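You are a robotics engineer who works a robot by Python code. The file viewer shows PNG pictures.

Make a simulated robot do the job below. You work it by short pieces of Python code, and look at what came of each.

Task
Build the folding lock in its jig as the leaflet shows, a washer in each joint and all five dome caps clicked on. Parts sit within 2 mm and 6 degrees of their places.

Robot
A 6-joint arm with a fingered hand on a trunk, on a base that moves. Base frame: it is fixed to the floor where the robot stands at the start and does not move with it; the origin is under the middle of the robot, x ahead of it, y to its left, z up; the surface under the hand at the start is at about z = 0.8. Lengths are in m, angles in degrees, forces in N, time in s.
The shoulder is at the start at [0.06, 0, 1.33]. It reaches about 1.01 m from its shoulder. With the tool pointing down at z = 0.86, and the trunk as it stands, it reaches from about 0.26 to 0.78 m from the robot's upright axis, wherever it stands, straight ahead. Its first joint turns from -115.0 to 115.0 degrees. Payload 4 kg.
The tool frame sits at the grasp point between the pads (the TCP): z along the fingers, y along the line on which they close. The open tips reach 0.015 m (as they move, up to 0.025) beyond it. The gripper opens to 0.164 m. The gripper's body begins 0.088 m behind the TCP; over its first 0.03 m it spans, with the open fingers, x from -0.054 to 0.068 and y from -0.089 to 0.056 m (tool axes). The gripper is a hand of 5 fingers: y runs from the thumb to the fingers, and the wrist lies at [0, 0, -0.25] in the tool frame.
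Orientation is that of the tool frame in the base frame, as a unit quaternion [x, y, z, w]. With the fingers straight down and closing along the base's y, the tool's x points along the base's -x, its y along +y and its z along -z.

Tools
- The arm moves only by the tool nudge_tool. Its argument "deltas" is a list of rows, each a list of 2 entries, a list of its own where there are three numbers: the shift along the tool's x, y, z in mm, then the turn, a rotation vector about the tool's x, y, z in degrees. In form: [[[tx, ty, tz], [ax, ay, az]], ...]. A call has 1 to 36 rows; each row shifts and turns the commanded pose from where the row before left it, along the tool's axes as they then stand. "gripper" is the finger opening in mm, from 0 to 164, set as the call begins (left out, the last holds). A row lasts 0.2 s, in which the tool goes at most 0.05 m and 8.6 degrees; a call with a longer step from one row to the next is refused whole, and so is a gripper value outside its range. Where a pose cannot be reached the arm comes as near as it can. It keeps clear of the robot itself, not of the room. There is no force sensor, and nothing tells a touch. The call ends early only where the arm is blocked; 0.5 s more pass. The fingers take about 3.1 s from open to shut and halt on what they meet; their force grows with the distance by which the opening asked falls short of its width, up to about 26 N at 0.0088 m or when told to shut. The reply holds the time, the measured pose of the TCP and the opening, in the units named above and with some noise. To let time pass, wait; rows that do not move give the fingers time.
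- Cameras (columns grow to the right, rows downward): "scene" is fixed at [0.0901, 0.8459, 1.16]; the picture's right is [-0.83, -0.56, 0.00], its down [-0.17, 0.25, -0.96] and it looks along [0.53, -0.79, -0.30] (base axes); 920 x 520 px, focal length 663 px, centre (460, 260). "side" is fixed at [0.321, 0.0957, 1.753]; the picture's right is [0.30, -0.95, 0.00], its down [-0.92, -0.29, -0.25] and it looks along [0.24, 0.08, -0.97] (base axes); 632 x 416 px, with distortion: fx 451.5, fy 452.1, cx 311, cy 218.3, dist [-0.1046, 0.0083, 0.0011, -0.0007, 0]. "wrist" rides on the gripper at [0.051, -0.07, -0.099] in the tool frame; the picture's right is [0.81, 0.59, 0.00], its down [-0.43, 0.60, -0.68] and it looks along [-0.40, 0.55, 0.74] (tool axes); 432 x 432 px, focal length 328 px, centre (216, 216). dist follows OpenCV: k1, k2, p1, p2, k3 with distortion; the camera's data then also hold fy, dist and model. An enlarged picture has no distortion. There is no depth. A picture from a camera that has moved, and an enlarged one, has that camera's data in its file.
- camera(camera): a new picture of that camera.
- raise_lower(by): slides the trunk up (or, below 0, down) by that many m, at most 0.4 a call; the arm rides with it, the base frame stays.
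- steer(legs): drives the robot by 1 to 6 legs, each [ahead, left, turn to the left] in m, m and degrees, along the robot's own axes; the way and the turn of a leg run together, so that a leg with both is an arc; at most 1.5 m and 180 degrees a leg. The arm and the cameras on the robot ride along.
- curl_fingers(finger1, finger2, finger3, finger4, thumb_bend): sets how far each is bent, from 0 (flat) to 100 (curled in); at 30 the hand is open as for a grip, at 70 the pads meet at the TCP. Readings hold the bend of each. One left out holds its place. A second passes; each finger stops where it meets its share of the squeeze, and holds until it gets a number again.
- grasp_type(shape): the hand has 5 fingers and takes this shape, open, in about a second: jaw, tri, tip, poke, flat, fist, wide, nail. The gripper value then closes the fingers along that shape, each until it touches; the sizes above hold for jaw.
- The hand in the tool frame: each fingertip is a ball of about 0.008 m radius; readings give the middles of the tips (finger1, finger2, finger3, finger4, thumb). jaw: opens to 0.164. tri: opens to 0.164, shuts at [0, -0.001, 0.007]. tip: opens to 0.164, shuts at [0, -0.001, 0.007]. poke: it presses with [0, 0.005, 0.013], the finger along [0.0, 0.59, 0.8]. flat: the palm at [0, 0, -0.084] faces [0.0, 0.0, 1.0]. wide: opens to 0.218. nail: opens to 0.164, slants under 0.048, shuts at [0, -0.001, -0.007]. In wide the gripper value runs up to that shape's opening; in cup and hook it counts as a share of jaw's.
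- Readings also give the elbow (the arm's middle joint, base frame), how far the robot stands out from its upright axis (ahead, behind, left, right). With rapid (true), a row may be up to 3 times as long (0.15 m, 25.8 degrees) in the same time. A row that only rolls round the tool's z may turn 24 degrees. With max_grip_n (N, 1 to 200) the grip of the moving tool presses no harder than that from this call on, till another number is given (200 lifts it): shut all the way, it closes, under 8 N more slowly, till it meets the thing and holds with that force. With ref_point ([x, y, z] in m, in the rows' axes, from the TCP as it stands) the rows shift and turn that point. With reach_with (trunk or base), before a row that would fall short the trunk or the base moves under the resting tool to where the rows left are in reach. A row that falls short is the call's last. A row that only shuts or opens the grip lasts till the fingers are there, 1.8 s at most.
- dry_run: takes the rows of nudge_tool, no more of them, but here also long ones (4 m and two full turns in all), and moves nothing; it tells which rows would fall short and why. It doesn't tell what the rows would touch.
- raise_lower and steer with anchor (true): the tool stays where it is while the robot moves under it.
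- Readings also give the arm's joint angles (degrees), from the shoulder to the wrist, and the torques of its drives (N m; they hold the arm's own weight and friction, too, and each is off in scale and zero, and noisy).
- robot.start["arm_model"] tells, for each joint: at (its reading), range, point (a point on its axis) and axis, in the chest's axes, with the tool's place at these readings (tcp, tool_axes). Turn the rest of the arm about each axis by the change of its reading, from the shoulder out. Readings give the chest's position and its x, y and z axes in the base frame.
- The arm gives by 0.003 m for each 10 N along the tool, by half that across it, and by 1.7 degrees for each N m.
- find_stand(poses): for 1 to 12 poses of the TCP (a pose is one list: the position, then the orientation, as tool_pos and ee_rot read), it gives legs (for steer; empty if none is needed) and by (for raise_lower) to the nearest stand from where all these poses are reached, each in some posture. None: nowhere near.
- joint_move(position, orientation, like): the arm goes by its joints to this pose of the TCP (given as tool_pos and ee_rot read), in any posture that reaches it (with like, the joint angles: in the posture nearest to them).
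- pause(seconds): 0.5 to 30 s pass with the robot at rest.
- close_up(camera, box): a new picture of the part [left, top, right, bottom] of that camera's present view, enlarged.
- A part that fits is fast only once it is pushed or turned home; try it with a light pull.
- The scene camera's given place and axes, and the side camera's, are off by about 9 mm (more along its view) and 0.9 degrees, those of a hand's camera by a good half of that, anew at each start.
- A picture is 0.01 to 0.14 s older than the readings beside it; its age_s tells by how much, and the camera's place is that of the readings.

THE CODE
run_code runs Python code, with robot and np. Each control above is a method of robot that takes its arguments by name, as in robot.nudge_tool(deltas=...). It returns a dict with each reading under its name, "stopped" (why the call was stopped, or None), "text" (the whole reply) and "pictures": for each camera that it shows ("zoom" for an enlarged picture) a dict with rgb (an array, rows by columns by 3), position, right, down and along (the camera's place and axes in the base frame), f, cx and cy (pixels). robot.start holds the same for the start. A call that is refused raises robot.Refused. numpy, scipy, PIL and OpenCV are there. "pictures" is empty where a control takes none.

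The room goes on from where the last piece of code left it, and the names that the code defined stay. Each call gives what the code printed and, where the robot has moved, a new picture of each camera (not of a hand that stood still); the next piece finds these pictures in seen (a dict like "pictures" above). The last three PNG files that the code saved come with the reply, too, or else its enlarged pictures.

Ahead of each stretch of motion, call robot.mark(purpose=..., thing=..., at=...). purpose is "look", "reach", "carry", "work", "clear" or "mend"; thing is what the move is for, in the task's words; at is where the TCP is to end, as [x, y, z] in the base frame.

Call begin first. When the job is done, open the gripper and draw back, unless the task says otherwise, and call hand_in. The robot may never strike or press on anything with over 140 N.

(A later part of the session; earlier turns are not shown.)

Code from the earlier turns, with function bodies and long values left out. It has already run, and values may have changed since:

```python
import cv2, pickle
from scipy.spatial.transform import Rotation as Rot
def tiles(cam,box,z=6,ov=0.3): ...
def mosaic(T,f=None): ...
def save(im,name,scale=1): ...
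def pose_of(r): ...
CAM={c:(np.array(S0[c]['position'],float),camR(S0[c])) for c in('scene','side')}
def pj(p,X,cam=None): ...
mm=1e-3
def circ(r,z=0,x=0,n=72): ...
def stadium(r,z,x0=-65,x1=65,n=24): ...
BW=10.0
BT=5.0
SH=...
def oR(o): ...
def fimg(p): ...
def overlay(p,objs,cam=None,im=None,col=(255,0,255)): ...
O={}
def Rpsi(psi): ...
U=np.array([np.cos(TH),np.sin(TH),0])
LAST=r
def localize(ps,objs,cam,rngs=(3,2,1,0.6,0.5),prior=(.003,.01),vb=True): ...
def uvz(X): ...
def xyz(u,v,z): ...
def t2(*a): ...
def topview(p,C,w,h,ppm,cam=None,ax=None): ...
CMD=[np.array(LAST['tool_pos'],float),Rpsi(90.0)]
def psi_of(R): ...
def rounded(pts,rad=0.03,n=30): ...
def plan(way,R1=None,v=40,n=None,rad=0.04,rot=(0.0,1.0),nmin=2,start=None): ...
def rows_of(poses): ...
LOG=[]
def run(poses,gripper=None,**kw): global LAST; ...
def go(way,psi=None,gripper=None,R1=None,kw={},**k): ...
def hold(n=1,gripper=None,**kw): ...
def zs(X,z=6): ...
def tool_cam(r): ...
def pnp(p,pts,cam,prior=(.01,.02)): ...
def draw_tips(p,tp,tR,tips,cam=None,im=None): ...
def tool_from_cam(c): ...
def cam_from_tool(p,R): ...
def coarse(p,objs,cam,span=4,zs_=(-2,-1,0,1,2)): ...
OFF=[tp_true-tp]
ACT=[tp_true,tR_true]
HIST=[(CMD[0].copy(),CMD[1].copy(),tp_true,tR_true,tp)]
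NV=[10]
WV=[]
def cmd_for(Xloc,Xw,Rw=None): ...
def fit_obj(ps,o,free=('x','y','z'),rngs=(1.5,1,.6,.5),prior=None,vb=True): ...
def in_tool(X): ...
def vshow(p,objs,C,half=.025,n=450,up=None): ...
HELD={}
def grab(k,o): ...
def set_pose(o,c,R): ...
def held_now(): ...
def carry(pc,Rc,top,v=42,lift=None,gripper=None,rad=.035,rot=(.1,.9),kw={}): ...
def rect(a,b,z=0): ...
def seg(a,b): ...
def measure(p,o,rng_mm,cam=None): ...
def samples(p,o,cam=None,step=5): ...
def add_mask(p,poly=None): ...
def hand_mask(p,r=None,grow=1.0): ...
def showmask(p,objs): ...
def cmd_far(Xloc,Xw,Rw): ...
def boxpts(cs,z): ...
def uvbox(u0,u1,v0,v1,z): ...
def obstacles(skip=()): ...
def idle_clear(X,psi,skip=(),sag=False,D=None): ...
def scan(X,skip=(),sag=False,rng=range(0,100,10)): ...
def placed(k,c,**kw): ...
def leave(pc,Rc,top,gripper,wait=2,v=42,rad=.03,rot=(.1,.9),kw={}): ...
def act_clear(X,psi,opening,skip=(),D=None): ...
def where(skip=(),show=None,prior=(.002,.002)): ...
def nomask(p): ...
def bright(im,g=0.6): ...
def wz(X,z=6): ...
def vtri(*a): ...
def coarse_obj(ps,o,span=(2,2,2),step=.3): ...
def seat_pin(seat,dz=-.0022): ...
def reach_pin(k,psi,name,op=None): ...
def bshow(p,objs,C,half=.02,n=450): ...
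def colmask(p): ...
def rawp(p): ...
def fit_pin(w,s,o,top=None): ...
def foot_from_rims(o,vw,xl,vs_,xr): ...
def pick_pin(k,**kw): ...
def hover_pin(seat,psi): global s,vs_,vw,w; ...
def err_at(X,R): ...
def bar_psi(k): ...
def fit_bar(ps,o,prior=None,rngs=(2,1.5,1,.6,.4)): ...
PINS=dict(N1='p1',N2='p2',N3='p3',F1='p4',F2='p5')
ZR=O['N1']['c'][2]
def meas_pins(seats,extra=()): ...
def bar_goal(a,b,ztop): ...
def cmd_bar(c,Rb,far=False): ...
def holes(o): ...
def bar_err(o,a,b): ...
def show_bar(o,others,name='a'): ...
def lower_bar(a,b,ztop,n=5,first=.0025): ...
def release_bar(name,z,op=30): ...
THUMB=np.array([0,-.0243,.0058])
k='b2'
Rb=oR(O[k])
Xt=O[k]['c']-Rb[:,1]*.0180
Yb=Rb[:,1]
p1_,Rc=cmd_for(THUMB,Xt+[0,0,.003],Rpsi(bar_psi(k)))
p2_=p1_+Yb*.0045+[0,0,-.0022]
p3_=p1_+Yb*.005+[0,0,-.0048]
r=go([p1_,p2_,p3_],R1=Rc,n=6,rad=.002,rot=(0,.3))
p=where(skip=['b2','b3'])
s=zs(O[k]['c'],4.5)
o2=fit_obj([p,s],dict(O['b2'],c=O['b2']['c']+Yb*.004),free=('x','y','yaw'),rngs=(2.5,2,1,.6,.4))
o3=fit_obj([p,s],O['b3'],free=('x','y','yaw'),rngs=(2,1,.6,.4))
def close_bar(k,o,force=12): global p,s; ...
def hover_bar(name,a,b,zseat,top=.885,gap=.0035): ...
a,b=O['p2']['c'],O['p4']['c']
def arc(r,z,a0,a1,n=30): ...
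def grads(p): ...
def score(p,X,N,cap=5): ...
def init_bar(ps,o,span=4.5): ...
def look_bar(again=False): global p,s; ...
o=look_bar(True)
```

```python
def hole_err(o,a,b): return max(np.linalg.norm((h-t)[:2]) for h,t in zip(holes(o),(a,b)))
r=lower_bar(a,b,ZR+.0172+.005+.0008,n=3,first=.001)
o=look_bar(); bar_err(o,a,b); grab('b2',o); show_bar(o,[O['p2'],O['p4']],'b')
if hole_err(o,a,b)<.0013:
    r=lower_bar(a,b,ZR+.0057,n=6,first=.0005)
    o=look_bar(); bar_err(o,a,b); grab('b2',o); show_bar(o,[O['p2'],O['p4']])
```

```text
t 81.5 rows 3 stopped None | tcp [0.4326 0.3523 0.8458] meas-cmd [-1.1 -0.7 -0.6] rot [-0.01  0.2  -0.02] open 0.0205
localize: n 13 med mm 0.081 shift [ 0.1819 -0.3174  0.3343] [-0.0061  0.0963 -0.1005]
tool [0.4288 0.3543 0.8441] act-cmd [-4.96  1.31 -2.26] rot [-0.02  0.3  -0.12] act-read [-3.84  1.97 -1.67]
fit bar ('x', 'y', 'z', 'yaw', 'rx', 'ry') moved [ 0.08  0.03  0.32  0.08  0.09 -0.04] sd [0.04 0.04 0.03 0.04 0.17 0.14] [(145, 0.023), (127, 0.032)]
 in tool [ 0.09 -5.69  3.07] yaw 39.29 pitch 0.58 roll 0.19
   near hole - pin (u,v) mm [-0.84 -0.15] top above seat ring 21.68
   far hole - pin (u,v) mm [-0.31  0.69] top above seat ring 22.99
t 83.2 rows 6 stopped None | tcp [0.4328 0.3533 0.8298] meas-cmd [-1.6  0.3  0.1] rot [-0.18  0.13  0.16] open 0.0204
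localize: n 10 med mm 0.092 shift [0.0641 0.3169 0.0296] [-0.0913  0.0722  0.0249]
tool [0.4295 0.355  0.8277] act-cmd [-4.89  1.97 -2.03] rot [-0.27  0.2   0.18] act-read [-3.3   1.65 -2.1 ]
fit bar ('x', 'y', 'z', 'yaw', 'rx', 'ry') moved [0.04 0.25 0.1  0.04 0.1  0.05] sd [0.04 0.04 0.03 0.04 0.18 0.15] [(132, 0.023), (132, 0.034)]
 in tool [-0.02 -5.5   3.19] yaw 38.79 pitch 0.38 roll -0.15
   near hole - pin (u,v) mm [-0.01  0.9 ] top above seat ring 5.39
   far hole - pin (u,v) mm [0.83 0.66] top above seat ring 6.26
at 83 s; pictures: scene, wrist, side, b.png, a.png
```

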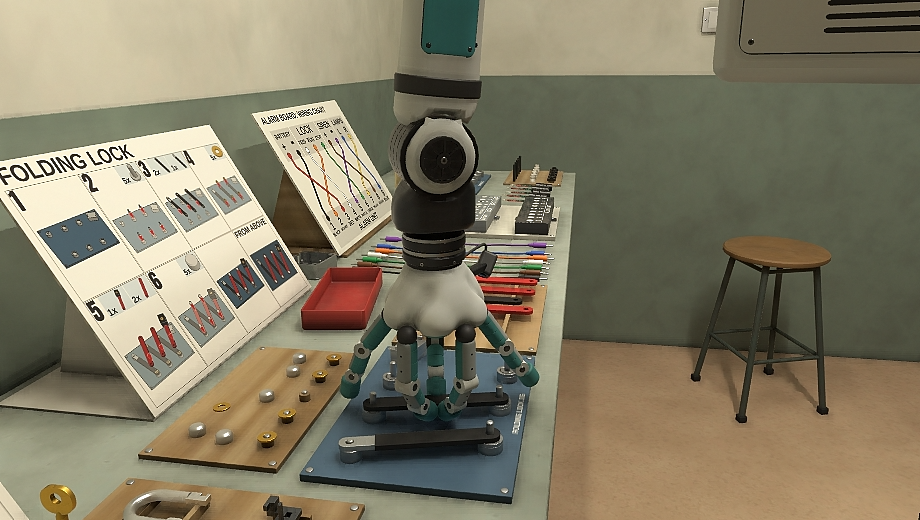

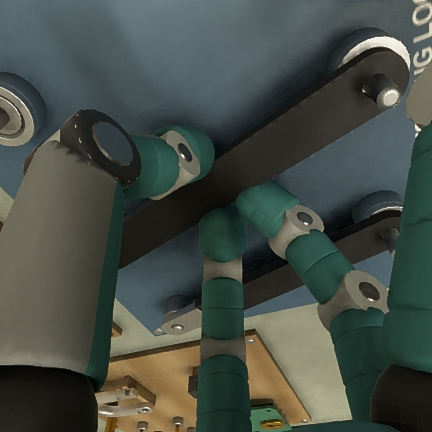

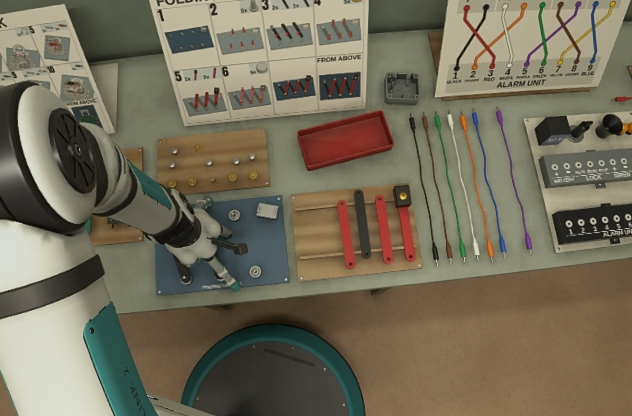

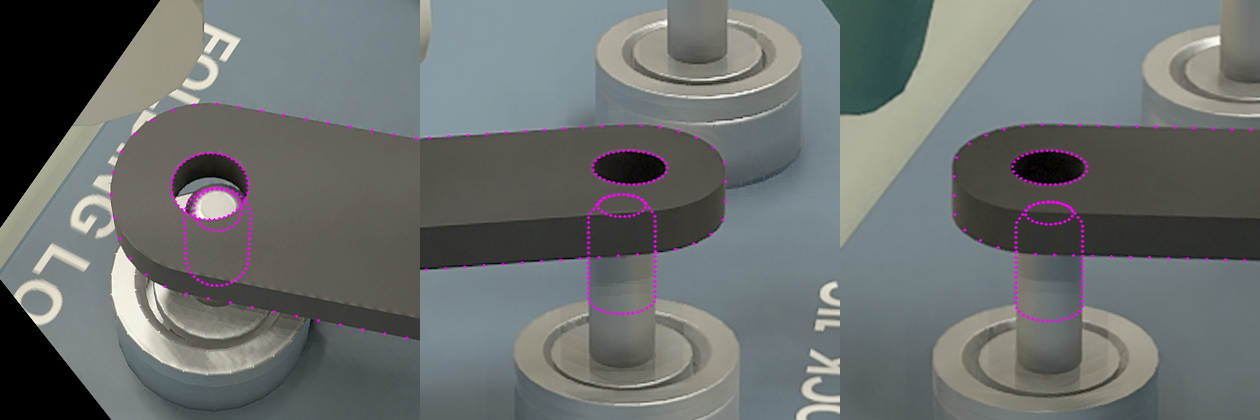

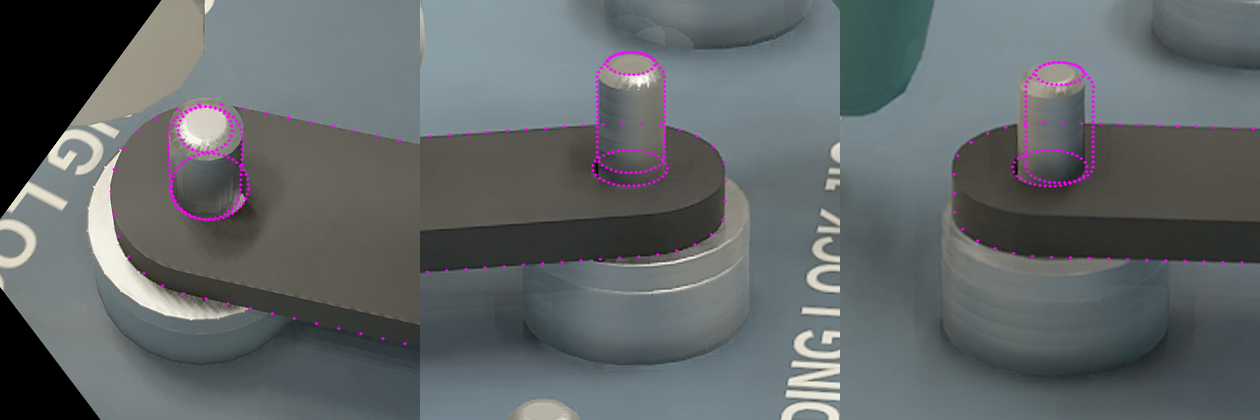

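```python
p,s=release_bar('second black bar',ZR+.0052,op=32); meas_pins(['N1','N2','F1'],[p])
k='b4'; Rb=oR(O[k]); Yb=Rb[:,1]; FING=np.array([0,.0170-.0011,.0063])
Xt=O[k]['c']+Yb*.0183-Rb[:,0]*.003
pc,Rc=cmd_far(FING,Xt+[0,0,.011],Rpsi(bar_psi(k)))
robot.mark(purpose='reach',thing='third black bar',at=(pc-[0,0,.012]).round(4).tolist())
a_=CMD[0].copy(); a_[2]=.882; b_=pc.copy(); b_[2]=.882; ps=plan([a_,b_,pc],Rc,v=42,rad=.03,rot=(.1,.9))
r=run(ps,gripper=26.5); print(r['fingertips'])
p=where(); print('gap in tool',in_tool(Xt)*1e3); save(showmask(p,O.values()),'a',.8)
```

```text
t 84.7 rows 1 stopped None | tcp [0.4326 0.3539 0.8299] meas-cmd [-1.8  0.9  0.2] rot [-0.18  0.13  0.16] open 0.0308
localize: n 10 med mm 0.08 shift [-0.0062  0.29    0.1165] [-0.0814  0.0395  0.0103]
tool [0.4297 0.3555 0.8279] act-cmd [-4.68  2.57 -1.83] rot [-0.26  0.17  0.17] act-read [-2.89  1.64 -2.  ]
fit bar ('x', 'y', 'z', 'yaw', 'rx', 'ry') moved [ 0.1  -0.05 -0.2  -0.06  0.16  0.17] sd [0.04 0.04 0.03 0.04 0.17 0.14] [(160, 0.024), (128, 0.03)]
 in tool [ 0.44 -5.93  4.23] yaw 38.73 pitch -0.03 roll 0.23
  ends above ring [np.float64(5.04), np.float64(4.97)]
N1 [ 0.46 -0.1  -2.78]
N2 [ 0.5   0.13 -2.78]
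F1 [ 0.53  0.09 -2.75]
t 88.6 rows 15 stopped None | tcp [0.5706 0.0575 0.8375] meas-cmd [-2.3 -0.1 -0.4] rot [-0.19  0.15 -0.26] open 0.0252
[[0.1098, -0.0353, -0.0077], [0.0121, 0.0165, 0.0076], [-0.0129, 0.0169, 0.0076], [-0.112, -0.0367, -0.0111], [-0.0002, -0.0214, 0.0062]]
localize: n 12 med mm 0.071 shift [0.7307 0.0639 0.8536] [-0.1311  0.1231  0.1898]
tool [0.568  0.0593 0.8354] act-cmd [-4.82  1.68 -2.5 ] rot [-0.33  0.28 -0.07] act-read [-2.56  1.79 -2.12]
gap in tool [-1.0508 15.1368 16.3403]
at 89 s; pictures: scene, wrist, side, a.png
```

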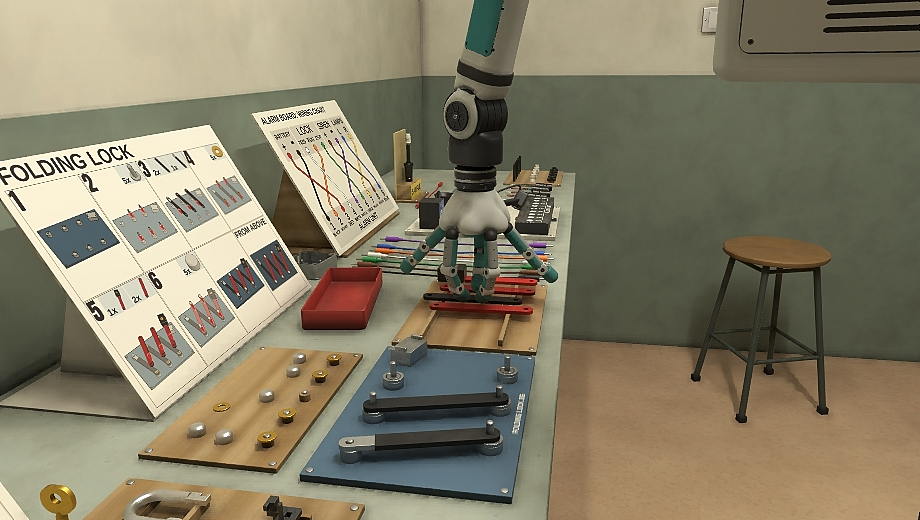

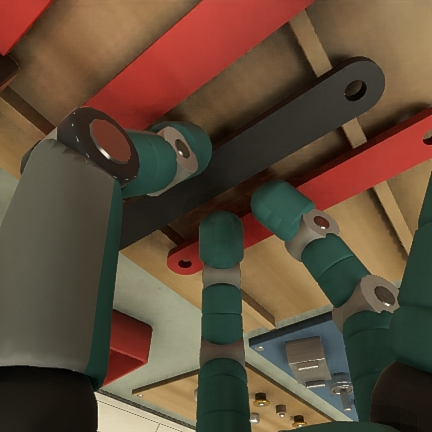

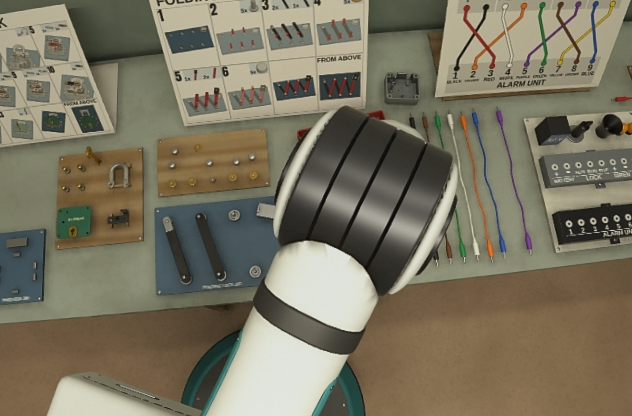

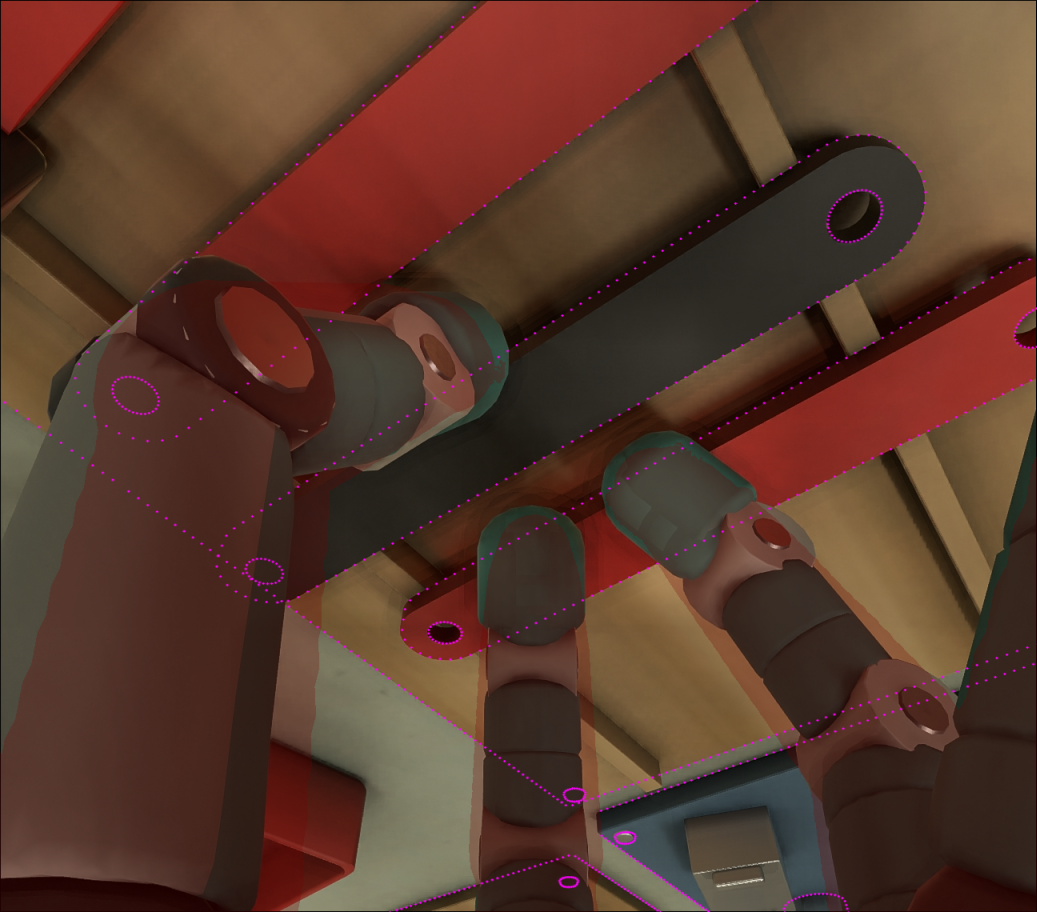

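```python
FING=np.array([0,.0167-.0011,.0068])
p1_,Rc=cmd_for(FING,Xt+[0,0,.003],Rpsi(bar_psi(k))); p2_=p1_-Yb*.0026+[0,0,-.002]; p3_=p1_-Yb*.003+[0,0,-.0046]
r=go([p1_,p2_,p3_],R1=Rc,n=5,rad=.002,rot=(0,.3))
p=where(skip=['b3','b4','b5']); s=zs(O[k]['c'],4.5)
o4=fit_obj([p,s],dict(O['b4'],c=O['b4']['c']-Yb*.002),free=('x','y','yaw'),rngs=(2.5,2,1,.6,.4)); print(in_tool(o4['c'])*1e3,r['fingertips'])
for kk in('b3','b5'): fit_obj([p,s],O[kk],free=('x','y','yaw'),rngs=(2,1,.6,.4))
save(overlay(p,[o4],im=bright(p))[:800],'c',.8)
L=in_tool(o4['c']); assert .003<L[2]<.0065 and abs(L[1]+.004)<.003
def quick_close(k,o,force=12,y=-.0035):
    r=hold(3,gripper=0,max_grip_n=force); print(r['fingertips'])
    L=in_tool(o['c']); L[1]=y; L[2]-=.0008; grab(k,dict(o,c=ACT[0]+ACT[1]@L,yaw=np.radians(psi_of(ACT[1])-90),rx=0,ry=0))
quick_close('b4',o4)
a,b=O['p3']['c'],O['p5']['c']
assert .017<LAST['opening']<.026
o=hover_bar('third black bar',a,b,ZR+.005); show_bar(o,[O['p3'],O['p5']]); save(overlay(p,[o]+[x for x in O.values() if not x.get('held')],im=bright(p)),'b',.8)
```

```text
t 89.8 rows 5 stopped None | tcp [0.5733 0.0552 0.828 ] meas-cmd [-1.9  0.4  1.3] rot [ 0.3   0.05 -0.18] open 0.0252
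localize: n 7 med mm 0.077 shift [ 1.8269  9.7255 -3.4497] [-0.2882  0.0952 -0.094 ]
tool [0.5723 0.0651 0.8221] act-cmd [-2.89 10.33 -4.58] rot [ 0.02  0.15 -0.28] act-read [-1.    9.89 -5.9 ]
fit bar ('x', 'y', 'yaw') moved [0.03 0.76 0.16] sd [0.04 0.05 0.06] [(18, 0.135), (177, 0.131)]
[ 1.7964 -8.2476  3.0716] [[0.1098, -0.0353, -0.0077], [0.0128, 0.0172, 0.0071], [-0.0129, 0.0169, 0.0076], [-0.112, -0.0367, -0.0111], [-0.0002, -0.0214, 0.0062]]
fit bar ('x', 'y', 'yaw') moved [ 0.05  0.18 -0.24] sd [0.1  0.06 0.09] [(32, 0.155), (196, 0.107)]
fit bar ('x', 'y', 'yaw') moved [-0.21  1.02  1.08] sd [0.16 0.1  0.08] [(11, 0.051), (133, 0.194)]
Traceback (most recent call last):
  File "code55", line 9, in <module>
    L=in_tool(o4['c']); assert .003<L[2]<.0065 and abs(L[1]+.004)<.003
                               ^^^^^^^^^^^^^^^^^^^^^^^^^^^^^^^^^^^^^^^
AssertionError
at 90 s; pictures: scene, wrist, side, c.png
```

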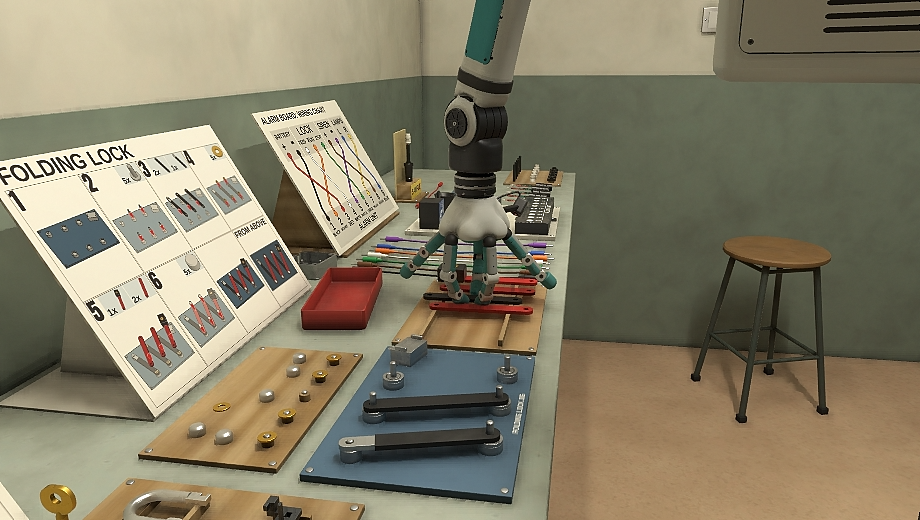

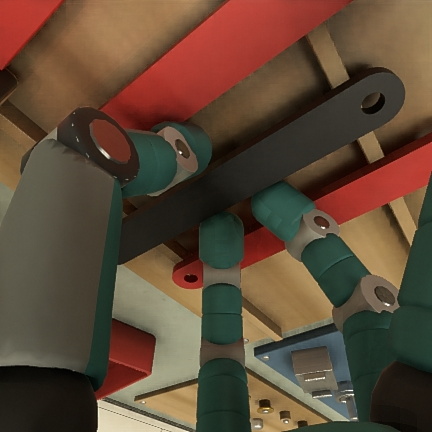

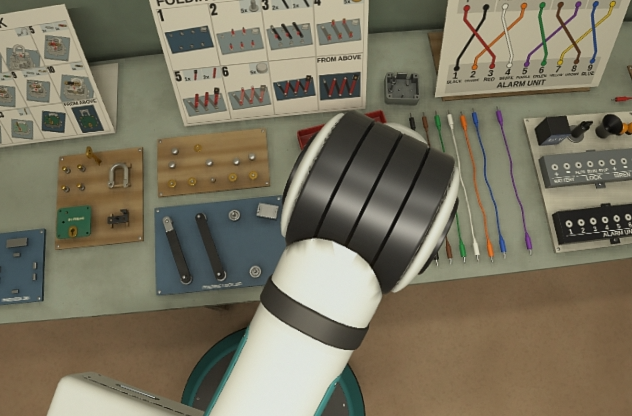

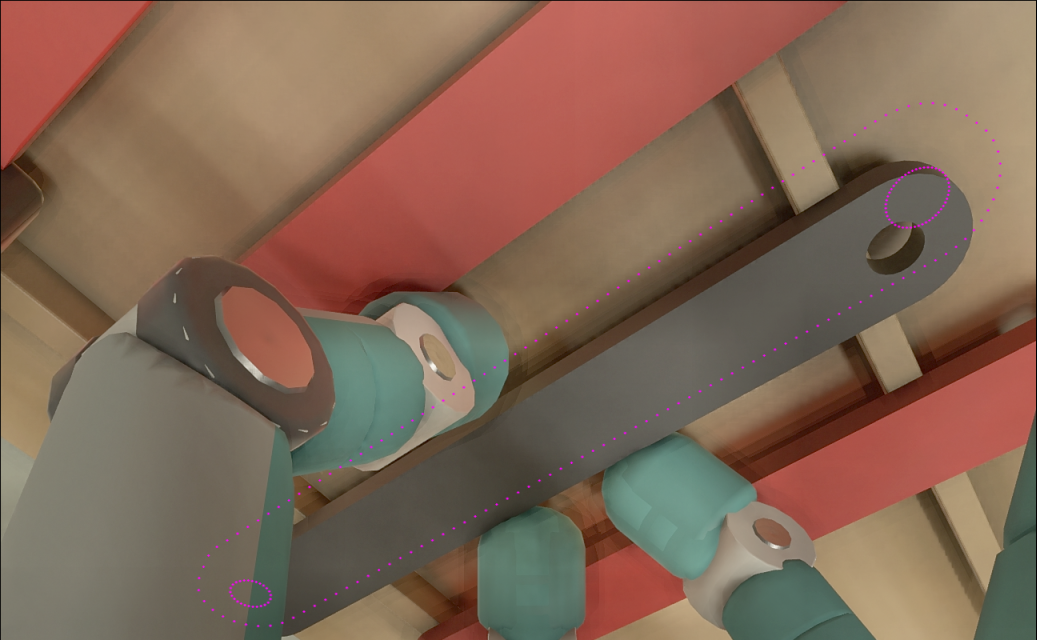

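```python
del HIST[-1]
def relocate(p,skip=(),prior=(.0015,.002)):
    tp,tR=pose_of(LAST); objs=[o for k,o in O.items() if k not in skip and not o.get('held')]
    e,E=err_at(CMD[0],CMD[1])
    c=coarse(p,objs,cam_from_tool(CMD[0]+e,tR),span=2.4,zs_=(-1.5,-.75,0,.75,1.5,2.25))
    c=localize([p],objs,c,rngs=(1.2,1,.7,.5,.4),prior=prior); CAM[p['cam']]=c
    ACT[0],ACT[1]=tool_from_cam(c); OFF[0]=ACT[0]-tp
    bad=np.linalg.norm(OFF[0]*1e3-[-2.3,2.2,-2.2])>3
    if not bad: HIST.append((CMD[0].copy(),CMD[1].copy(),ACT[0].copy(),ACT[1].copy(),tp))
    print('BAD FIX' if bad else 'tool',ACT[0],'act-cmd',np.round((ACT[0]-CMD[0])*1e3,2),'rot',np.round(np.degrees(Rot.from_matrix(ACT[1]@CMD[1].T).as_rotvec()),2),'act-read',np.round(OFF[0]*1e3,2))
    assert not bad
def where(skip=(),prior=(.0015,.002)):
    p=mosaic(tiles('wrist',[0,0,432,432],z=3,ov=.15)); NV[0]+=1; p['cam']='v%d'%NV[0]; add_mask(p); WV[:]=[p]
    relocate(p,skip,prior); return p
p=where(skip=['b4']); s=mosaic([zs(O[k]['c']+d*U*.05) for d in(-1,0,1)])
o4=fit_bar([p,s],init_bar([p,s],dict(O['b4'],c=O['b4']['c']-Yb*.002)),rngs=(1,.7,.5)); print(uvz(o4['c']-O['b4']['c'])*1e3)
save(overlay(p,[o4]+[x for kk,x in O.items() if kk!='b4'],im=bright(p)),'a',.8); save(draw_tips(s,*ACT,LAST['fingertips'],im=bright(s)),'b')
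print(LOG[-2][2]['joint torques'],LAST['joint torques'])
```

```text
localize: n 23 med mm 0.126 shift [0.4095 0.3554 0.4942] [-0.1809  0.0203  0.0227]
tool [0.5713 0.0571 0.8255] act-cmd [-3.89  2.37 -1.15] rot [ 0.12  0.07 -0.16] act-read [-2.    1.94 -2.47]
fit bar ('x', 'y', 'z', 'yaw', 'rx', 'ry') moved [ 0.06 -0.16  0.37 -0.07  0.46  0.07] sd [0.05 0.05 0.04 0.05 0.25 0.11] [(165, 0.03), (169, 0.062)]
 in tool [-2.17 -1.3   6.66] yaw 22.82 pitch -0.04 roll 0.45
[ 0.3357 -1.2854 -0.0962]
[-0.29, -22.59, 0.75, -4.44, 0.04, -0.13, 0.1] [0.05, -22.86, 1.08, -3.91, 0.02, -0.01, 0.05]
at 90 s; pictures: a.png, b.png
```

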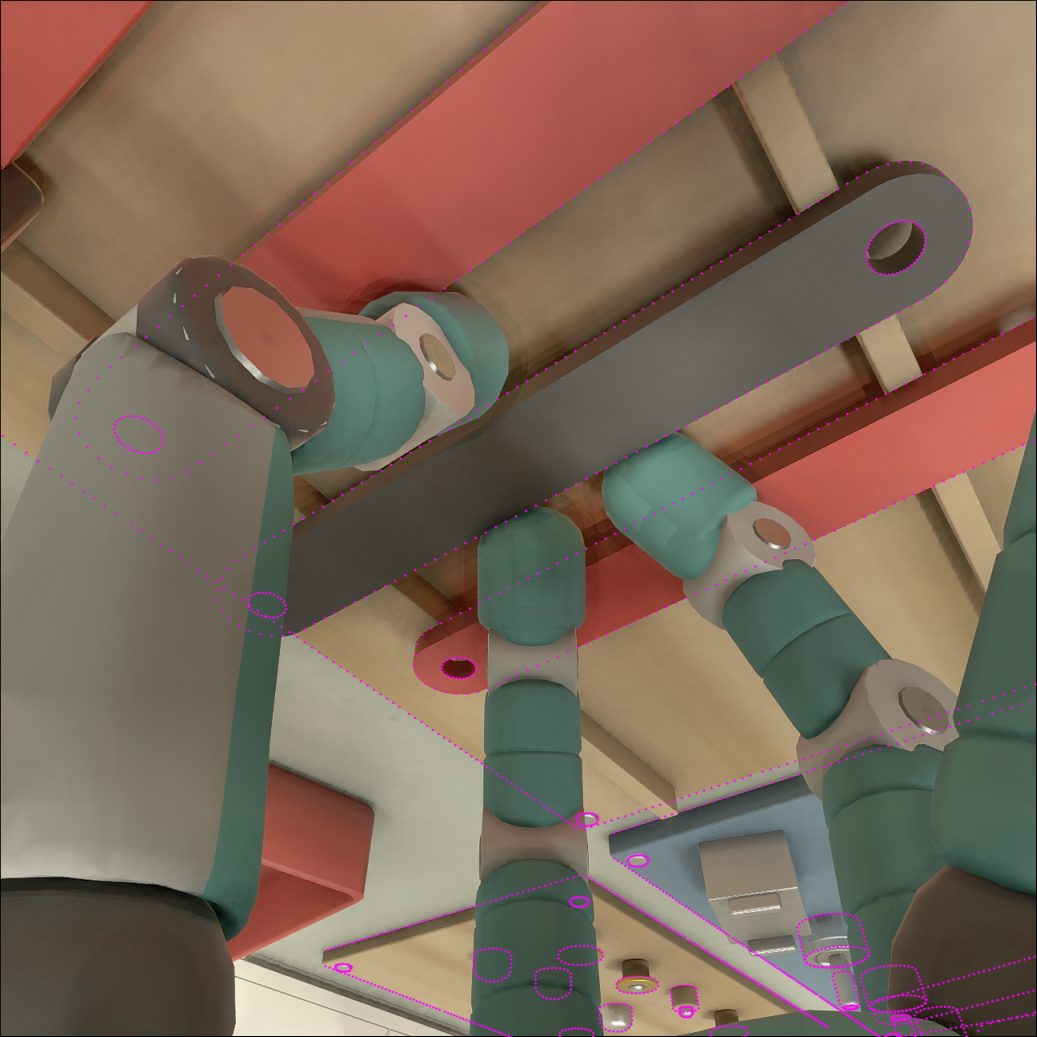

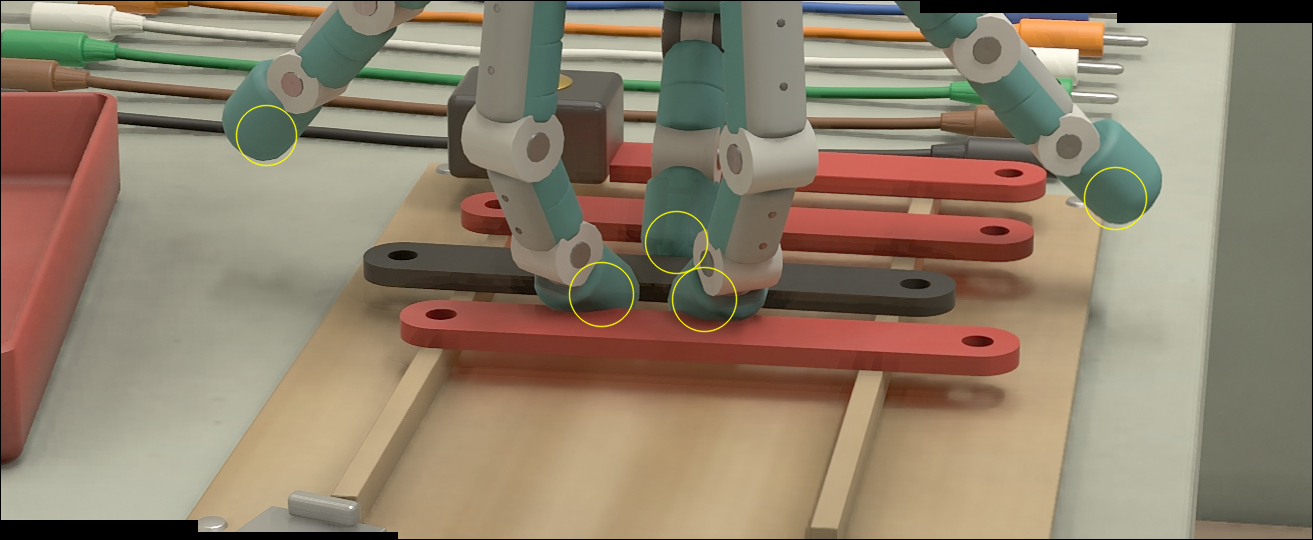

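```python
def quick_close(k,o,force=12,y=-.0035):
    r=hold(3,gripper=0,max_grip_n=force); print(r['fingertips'])
    L=in_tool(o['c']); L[1]=y; L[2]-=.0008; grab(k,dict(o,c=ACT[0]+ACT[1]@L,yaw=np.radians(psi_of(ACT[1])-90),rx=0,ry=0))
c0=CMD[0].copy(); r=run([(c0-Yb*.0006,CMD[1].copy()),(c0-Yb*.0008+[0,0,-.002],CMD[1].copy())],gripper=23.4); print(r['fingertips'])
p=where(skip=['b4']); print(in_tool(o4['c'])*1e3)
assert in_tool(o4['c'])[2]<.0058
quick_close('b4',o4)
a,b=O['p3']['c'],O['p5']['c']
assert .017<LAST['opening']<.026
o=hover_bar('third black bar',a,b,ZR+.005); show_bar(o,[O['p3'],O['p5']]); save(overlay(p,[o]+[x for x in O.values() if not x.get('held')],im=bright(p)),'b',.8)
```

```text
t 90.7 rows 2 stopped None | tcp [0.5743 0.0553 0.8258] meas-cmd [-1.2  1.3  1.1] rot [ 0.3   0.05 -0.18] open 0.023
[[0.113, -0.0359, -0.0107], [0.0105, 0.017, 0.007], [-0.0108, 0.0153, 0.007], [-0.1123, -0.0366, -0.0113], [0.0002, -0.0196, 0.0068]]
localize: n 22 med mm 0.143 shift [0.3561 0.3897 0.9032] [-0.2123 -0.018   0.0384]
tool [0.5717 0.0563 0.8235] act-cmd [-3.78  2.28 -1.16] rot [ 0.09  0.03 -0.14] act-read [-2.57  1.01 -2.28]
[-2.1095 -0.3506  4.6473]
t 92.2 rows 3 stopped None | tcp [0.5742 0.0551 0.8253] meas-cmd [-1.3  1.1  0.6] rot [ 0.3   0.05 -0.18] open 0.0181
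[[0.0988, -0.0326, 0.0014], [0.0084, 0.0136, 0.0059], [-0.0093, 0.0144, 0.0062], [-0.0975, -0.0327, 0.0013], [-0.0003, -0.0176, 0.0068]]
t 95.7 rows 14 stopped None | tcp [0.4597 0.283  0.8517] meas-cmd [-1.9  0.4  1.4] rot [ 0.09 -0.01 -0.07] open 0.0178
[[0.0886, -0.0291, 0.0047], [0.0086, 0.0123, 0.0057], [-0.0088, 0.0132, 0.006], [-0.0886, -0.0301, 0.0051], [0.0001, -0.0181, 0.007]]
localize: n 16 med mm 0.124 shift [ 0.5535  0.1366 -0.5414] [0.0529 0.2236 0.0675]
tool [0.4575 0.2847 0.8487] act-cmd [-4.09  2.1  -1.63] rot [ 0.15  0.21 -0.01] act-read [-2.22  1.66 -2.99]
fit bar ('x', 'y', 'z', 'yaw', 'rx', 'ry') moved [-0.02  0.1   0.06  0.07  1.58  1.06] sd [0.04 0.04 0.03 0.05 0.17 0.14] [(129, 0.049), (135, 0.04)]
 in tool [-2.22 -3.98  3.29] yaw 39.23 pitch 0.69 roll 2.13
   near hole - pin (u,v) mm [ 0.78 -0.13] top above seat ring 25.78
   far hole - pin (u,v) mm [1.07 0.06] top above seat ring 27.33
at 96 s; pictures: scene, wrist, side, a.png, b.png
```

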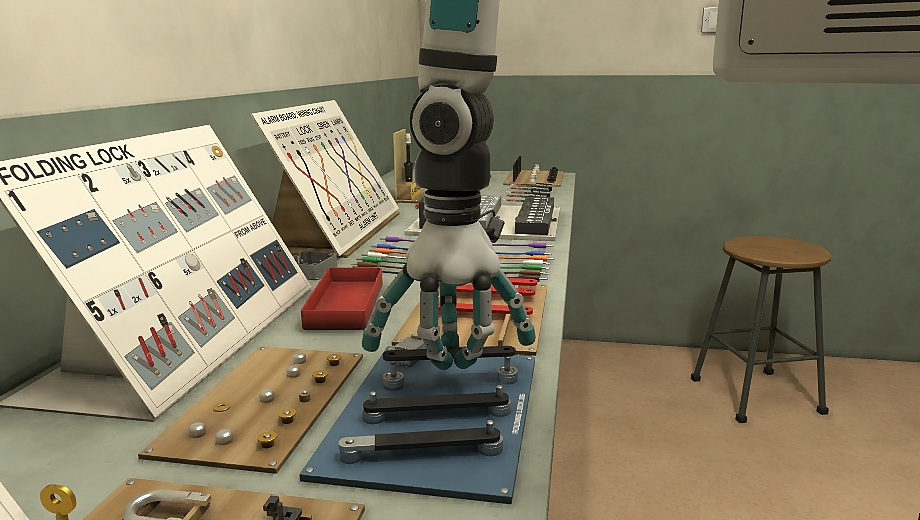

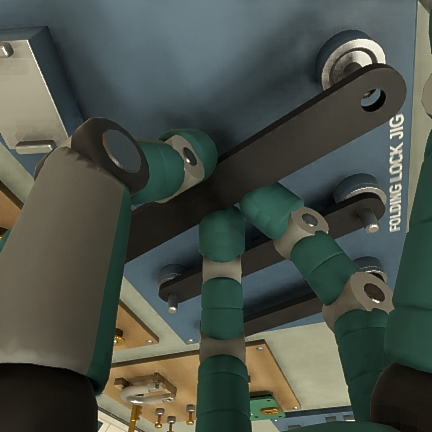

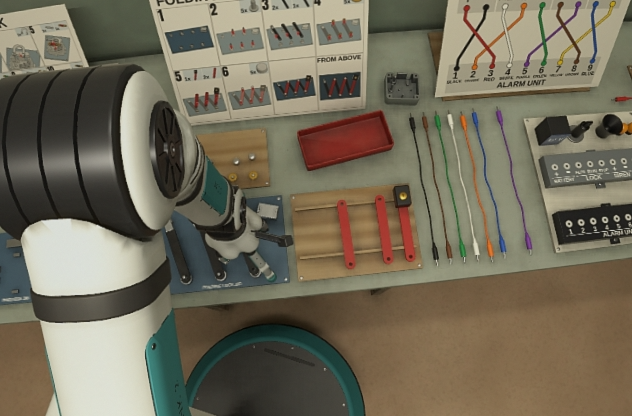

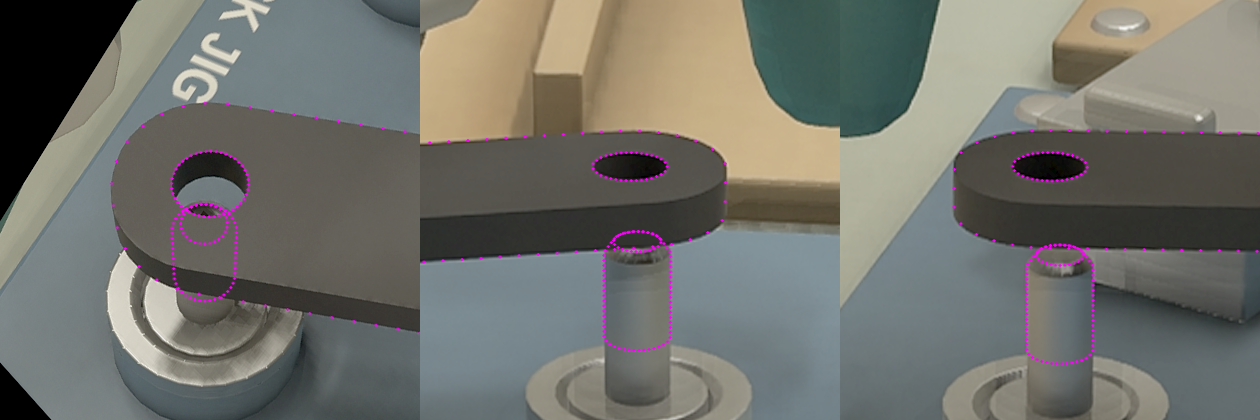

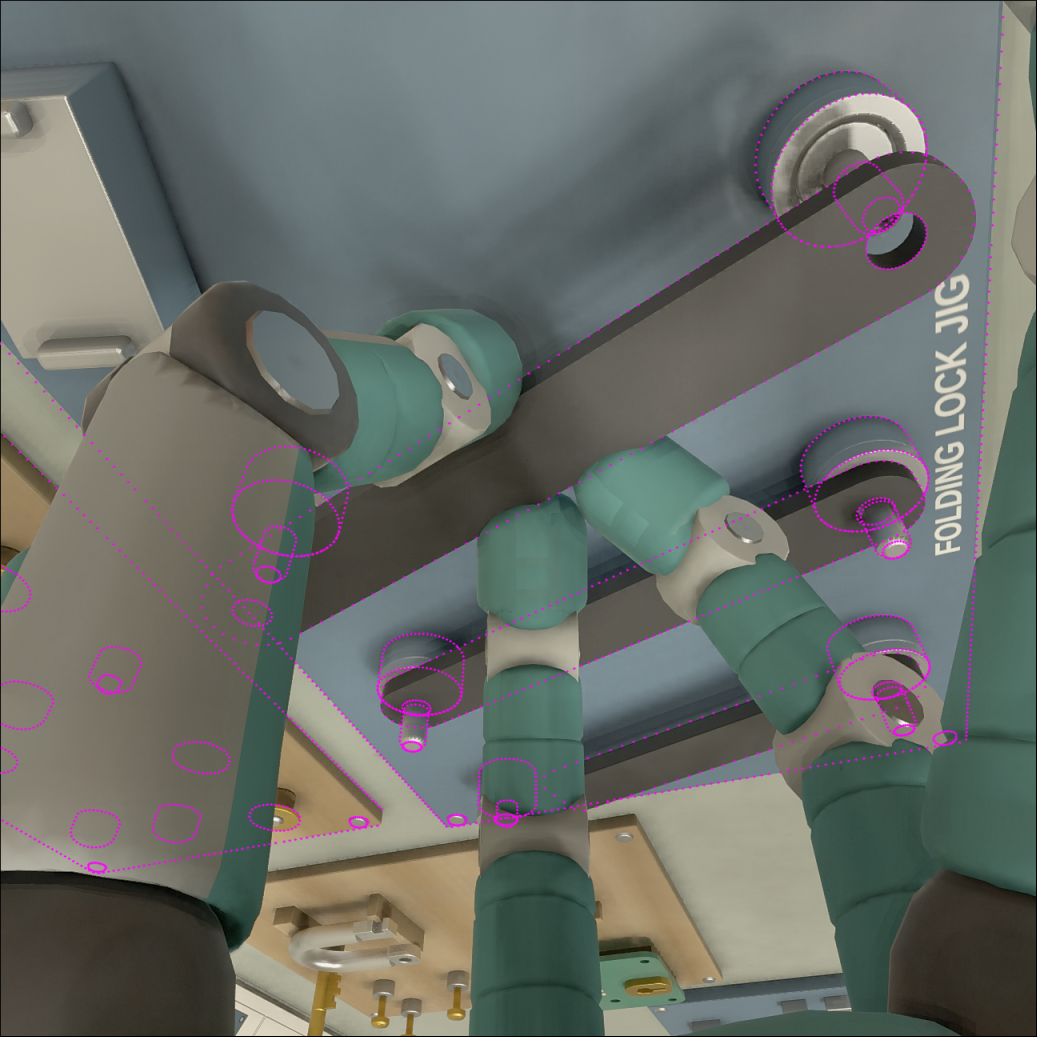

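```python
def lower_bar(a,b,zlow,n=6,first=.002,level=0.0):
    "zlow: height of the top face at the lower end"
    o=held_now(); R=oR(o); c,Rb=bar_goal(a,b,zlow); dy=np.arctan2(Rb[1,0],Rb[0,0])-np.arctan2(R[1,0],R[0,0]); Rb=Rot.from_rotvec([0,0,dy]).as_matrix()@R
    if level: Rb=Rb@Rot.from_rotvec([0,level*np.arcsin(Rb[2,0]),0]).as_matrix()
    c[2]+=abs(Rb[2,0])*.065
    pc,Rc=cmd_bar(c,Rb); mid=pc.copy(); mid[2]=CMD[0][2]-min(first,(CMD[0][2]-pc[2])*.4)
    ps=plan([mid],Rc,n=1); ps+=plan([pc],Rc,n=n-1,start=ps[-1]); return run(ps)
r=lower_bar(a,b,ZR+.0054)
o=look_bar(); bar_err(o,a,b); grab('b4',o); show_bar(o,[O['p3'],O['p5']])
```

```text
t 97.6 rows 6 stopped None | tcp [0.4589 0.2824 0.8318] meas-cmd [-1.8  0.2  1.8] rot [ 0.2   0.03 -0.07] open 0.0182
localize: n 14 med mm 0.138 shift [ 0.6393 -0.1077  0.2634] [-0.0932  0.1233  0.039 ]
tool [0.4555 0.2841 0.8282] act-cmd [-5.2   1.84 -1.72] rot [ 0.11  0.15 -0.03] act-read [-3.4   1.68 -3.56]
fit bar ('x', 'y', 'z', 'yaw', 'rx', 'ry') moved [ 0.17 -0.01  0.13  0.   -0.44 -0.15] sd [0.04 0.04 0.03 0.05 0.17 0.14] [(112, 0.026), (129, 0.036)]
 in tool [-2.35 -4.22  3.3 ] yaw 39.07 pitch 0.7 roll 1.62
   near hole - pin (u,v) mm [-1.13  0.09] top above seat ring 5.3
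   far hole - pin (u,v) mm [-0.74 -0.08] top above seat ring 6.88
at 98 s; pictures: scene, wrist, side, a.png
```

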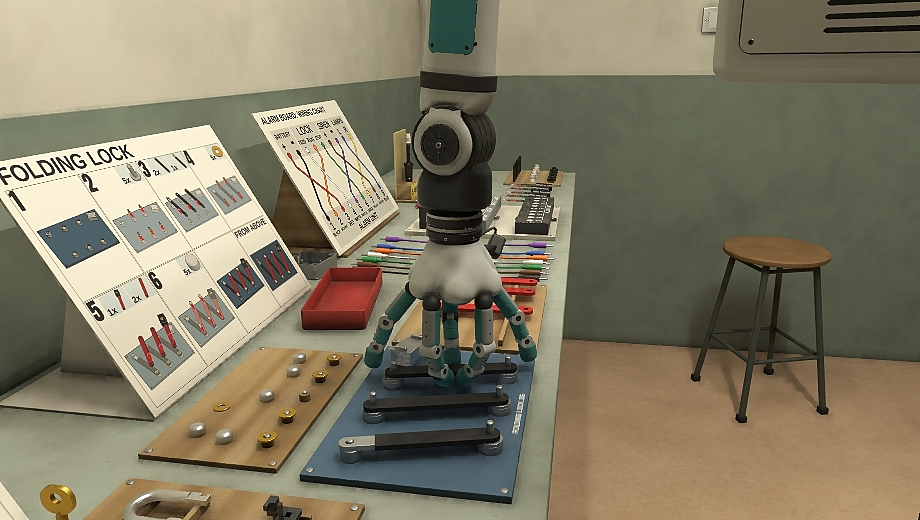

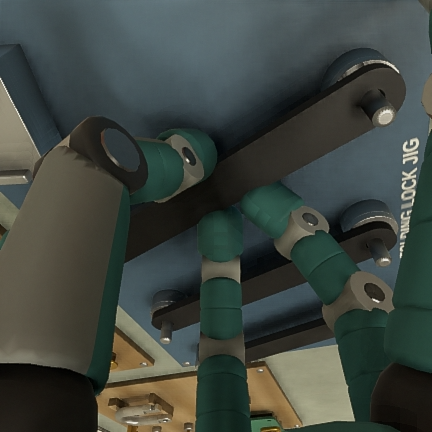

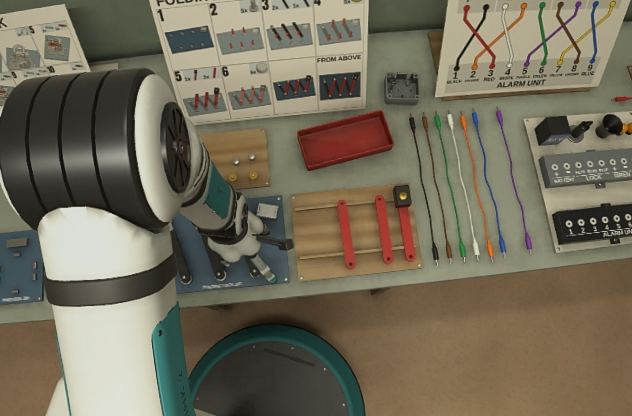

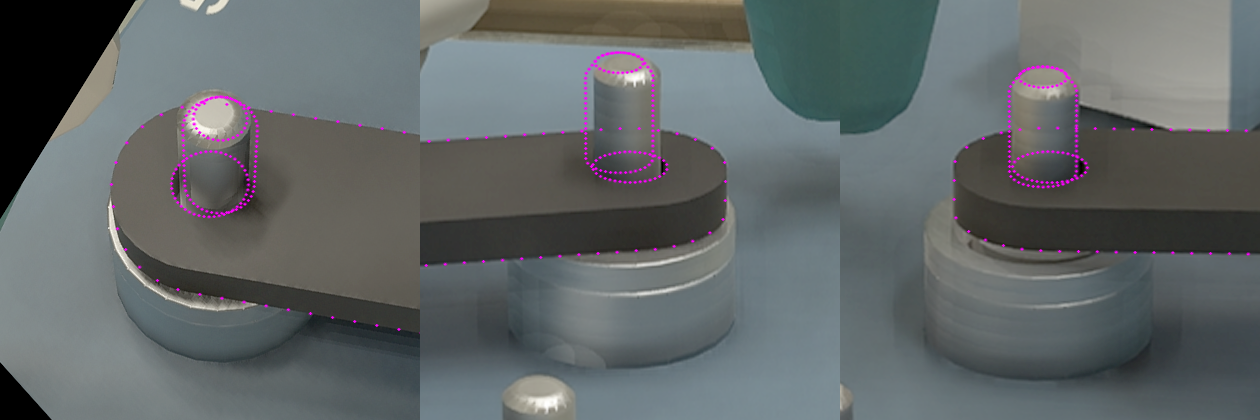

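```python
p,s=release_bar('third black bar',ZR+.0052,op=29); meas_pins(['N2','N3','F1','F2'],[p])
for k in('w1','w2','w3','w4'):
    X=O[k]['c']+[0,0,.008]; D=obstacles([k])
    print(k,{a:(idle_clear(X,a,sag=True,D=D),act_clear(X,a,26,D=D)[0]) for a in range(-10,110,10)})
for st,k in PINS.items(): print(st,scan(np.r_[O[k]['c'][:2],ZR+.005+.015],[k],True,range(20,90,5)))
```

```text
t 99.1 rows 1 stopped None | tcp [0.4587 0.2828 0.8303] meas-cmd [-2.   0.6  0.3] rot [ 0.05  0.1  -0.03] open 0.0296
localize: n 15 med mm 0.137 shift [ 0.2374 -0.5763  0.196 ] [0.0402 0.0728 0.0246]
tool [0.4554 0.2843 0.8277] act-cmd [-5.28  2.04 -2.31] rot [ 0.09  0.17 -0.  ] act-read [-3.28  1.48 -2.65]
fit bar ('x', 'y', 'z', 'yaw', 'rx', 'ry') moved [ 0.17 -0.1  -0.22 -0.04  0.11  0.12] sd [0.04 0.04 0.03 0.04 0.17 0.14] [(154, 0.033), (128, 0.039)]
 in tool [-2.35 -4.61  3.81] yaw 39.03 pitch -0.02 roll 0.16
  ends above ring [np.float64(5.01), np.float64(4.95)]
N2 [ 0.36  0.55 -2.78]
N3 [-0.2  -0.95 -2.76]
F1 [ 0.46  0.23 -2.75]
F2 [-0.28 -0.46 -2.75]
w1 {-10: ((-8, 'F1'), 3), 0: ((-7, 'shackle'), 4), 10: ((0, 'shackle'), 7), 20: ((9, 'bolt'), 11), 30: ((-8, 'bolt'), 9), 40: ((-9, 'post0'), 5), 50: ((-2, 'bolt'), 3), 60: ((-5, 'c3'), 2), 70: ((-9, 'c3'), 4), 80: ((-5, 'A'), 6), 90: ((-7, 'A'), 4), 100: ((-6, 'b1'), 1)}
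w2 {-10: ((-2, 'b4'), 7), 0: ((-3, 'b4'), 11), 10: ((8, 'b4'), 11), 20: ((14, 'w3'), 11), 30: ((-2, 'w3'), 13), 40: ((-5, 'w3'), 10), 50: ((-4, 'w3'), 6), 60: ((-8, 'A'), 2), 70: ((-7, 'A'), 0), 80: ((-1, 'b1'), 0), 90: ((4, 'F1'), 1), 100: ((-7, 'F1'), 4)}
w3 {-10: ((-9, 'cradle'), 1), 0: ((-9, 'w2'), 4), 10: ((-9, 'w2'), 7), 20: ((5, 'w2'), 3), 30: ((21, 'w2'), 0), 40: ((7, 'b2'), -1), 50: ((-6, 'b2'), -1), 60: ((-6, 'F1'), 1), 70: ((0, 'b2'), 3), 80: ((1, 'F2'), 3), 90: ((-7, 'F2'), 4), 100: ((-6, 'b4'), 1)}
w4 {-10: ((1, 'c3'), 2), 0: ((-7, 'post0'), 4), 10: ((-7, 'post0'), 7), 20: ((8, 'post0'), 8), 30: ((12, 'tray'), 7), 40: ((-7, 'tray'), 5), 50: ((-9, 'tray'), 3), 60: ((-9, 'F2'), 2), 70: ((-7, 'b4'), 0), 80: ((-7, 'b4'), 0), 90: ((6, 'cradle'), 1), 100: ((1, 'cradle'), 4)}
N1 {20: (17, 'N2'), 25: (11, 'b2'), 30: (6, 'b2'), 35: (2, 'b2'), 40: (3, 'b2'), 45: (5, 'b2'), 50: (6, 'b2'), 55: (6, 'b2'), 60: (6, 'b2'), 65: (5, 'b2'), 70: (4, 'b2'), 75: (3, 'b2'), 80: (1, 'b2'), 85: (-1, 'b2')}
N2 {20: (9, 'b1'), 25: (10, 'b4'), 30: (4, 'b4'), 35: (1, 'b4'), 40: (2, 'b4'), 45: (3, 'b4'), 50: (4, 'b4'), 55: (5, 'b4'), 60: (5, 'b4'), 65: (4, 'b4'), 70: (3, 'b4'), 75: (2, 'b4'), 80: (0, 'b4'), 85: (-1, 'b4')}
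N3 {20: (7, 'b2'), 25: (13, 'b2'), 30: (19, 'b2'), 35: (26, 'b2'), 40: (33, 'b2'), 45: (40, 'N2'), 50: (46, 'N2'), 55: (52, 'N2'), 60: (58, 'N2'), 65: (64, 'N2'), 70: (57, 'cradle'), 75: (49, 'cradle'), 80: (40, 'cradle'), 85: (31, 'cradle')}
F1 {20: (-1, 'b4'), 25: (-1, 'b4'), 30: (-1, 'b4'), 35: (1, 'b4'), 40: (2, 'b1'), 45: (0, 'b1'), 50: (-1, 'b1'), 55: (-1, 'b1'), 60: (-1, 'b1'), 65: (-1, 'b1'), 70: (-1, 'b1'), 75: (0, 'b1'), 80: (4, 'b1'), 85: (9, 'b1')}
F2 {20: (4, 'cradle'), 25: (-4, 'cradle'), 30: (-7, 'cradle'), 35: (-7, 'cradle'), 40: (-7, 'cradle'), 45: (-7, 'cradle'), 50: (-3, 'cradle'), 55: (-1, 'b2'), 60: (-1, 'b2'), 65: (-1, 'b2'), 70: (-1, 'b2'), 75: (1, 'b2'), 80: (5, 'b2'), 85: (11, 'p2')}
at 99 s; pictures: scene, wrist, side, 759_zoom.png, 760_zoom.png, 761_zoom.png
```

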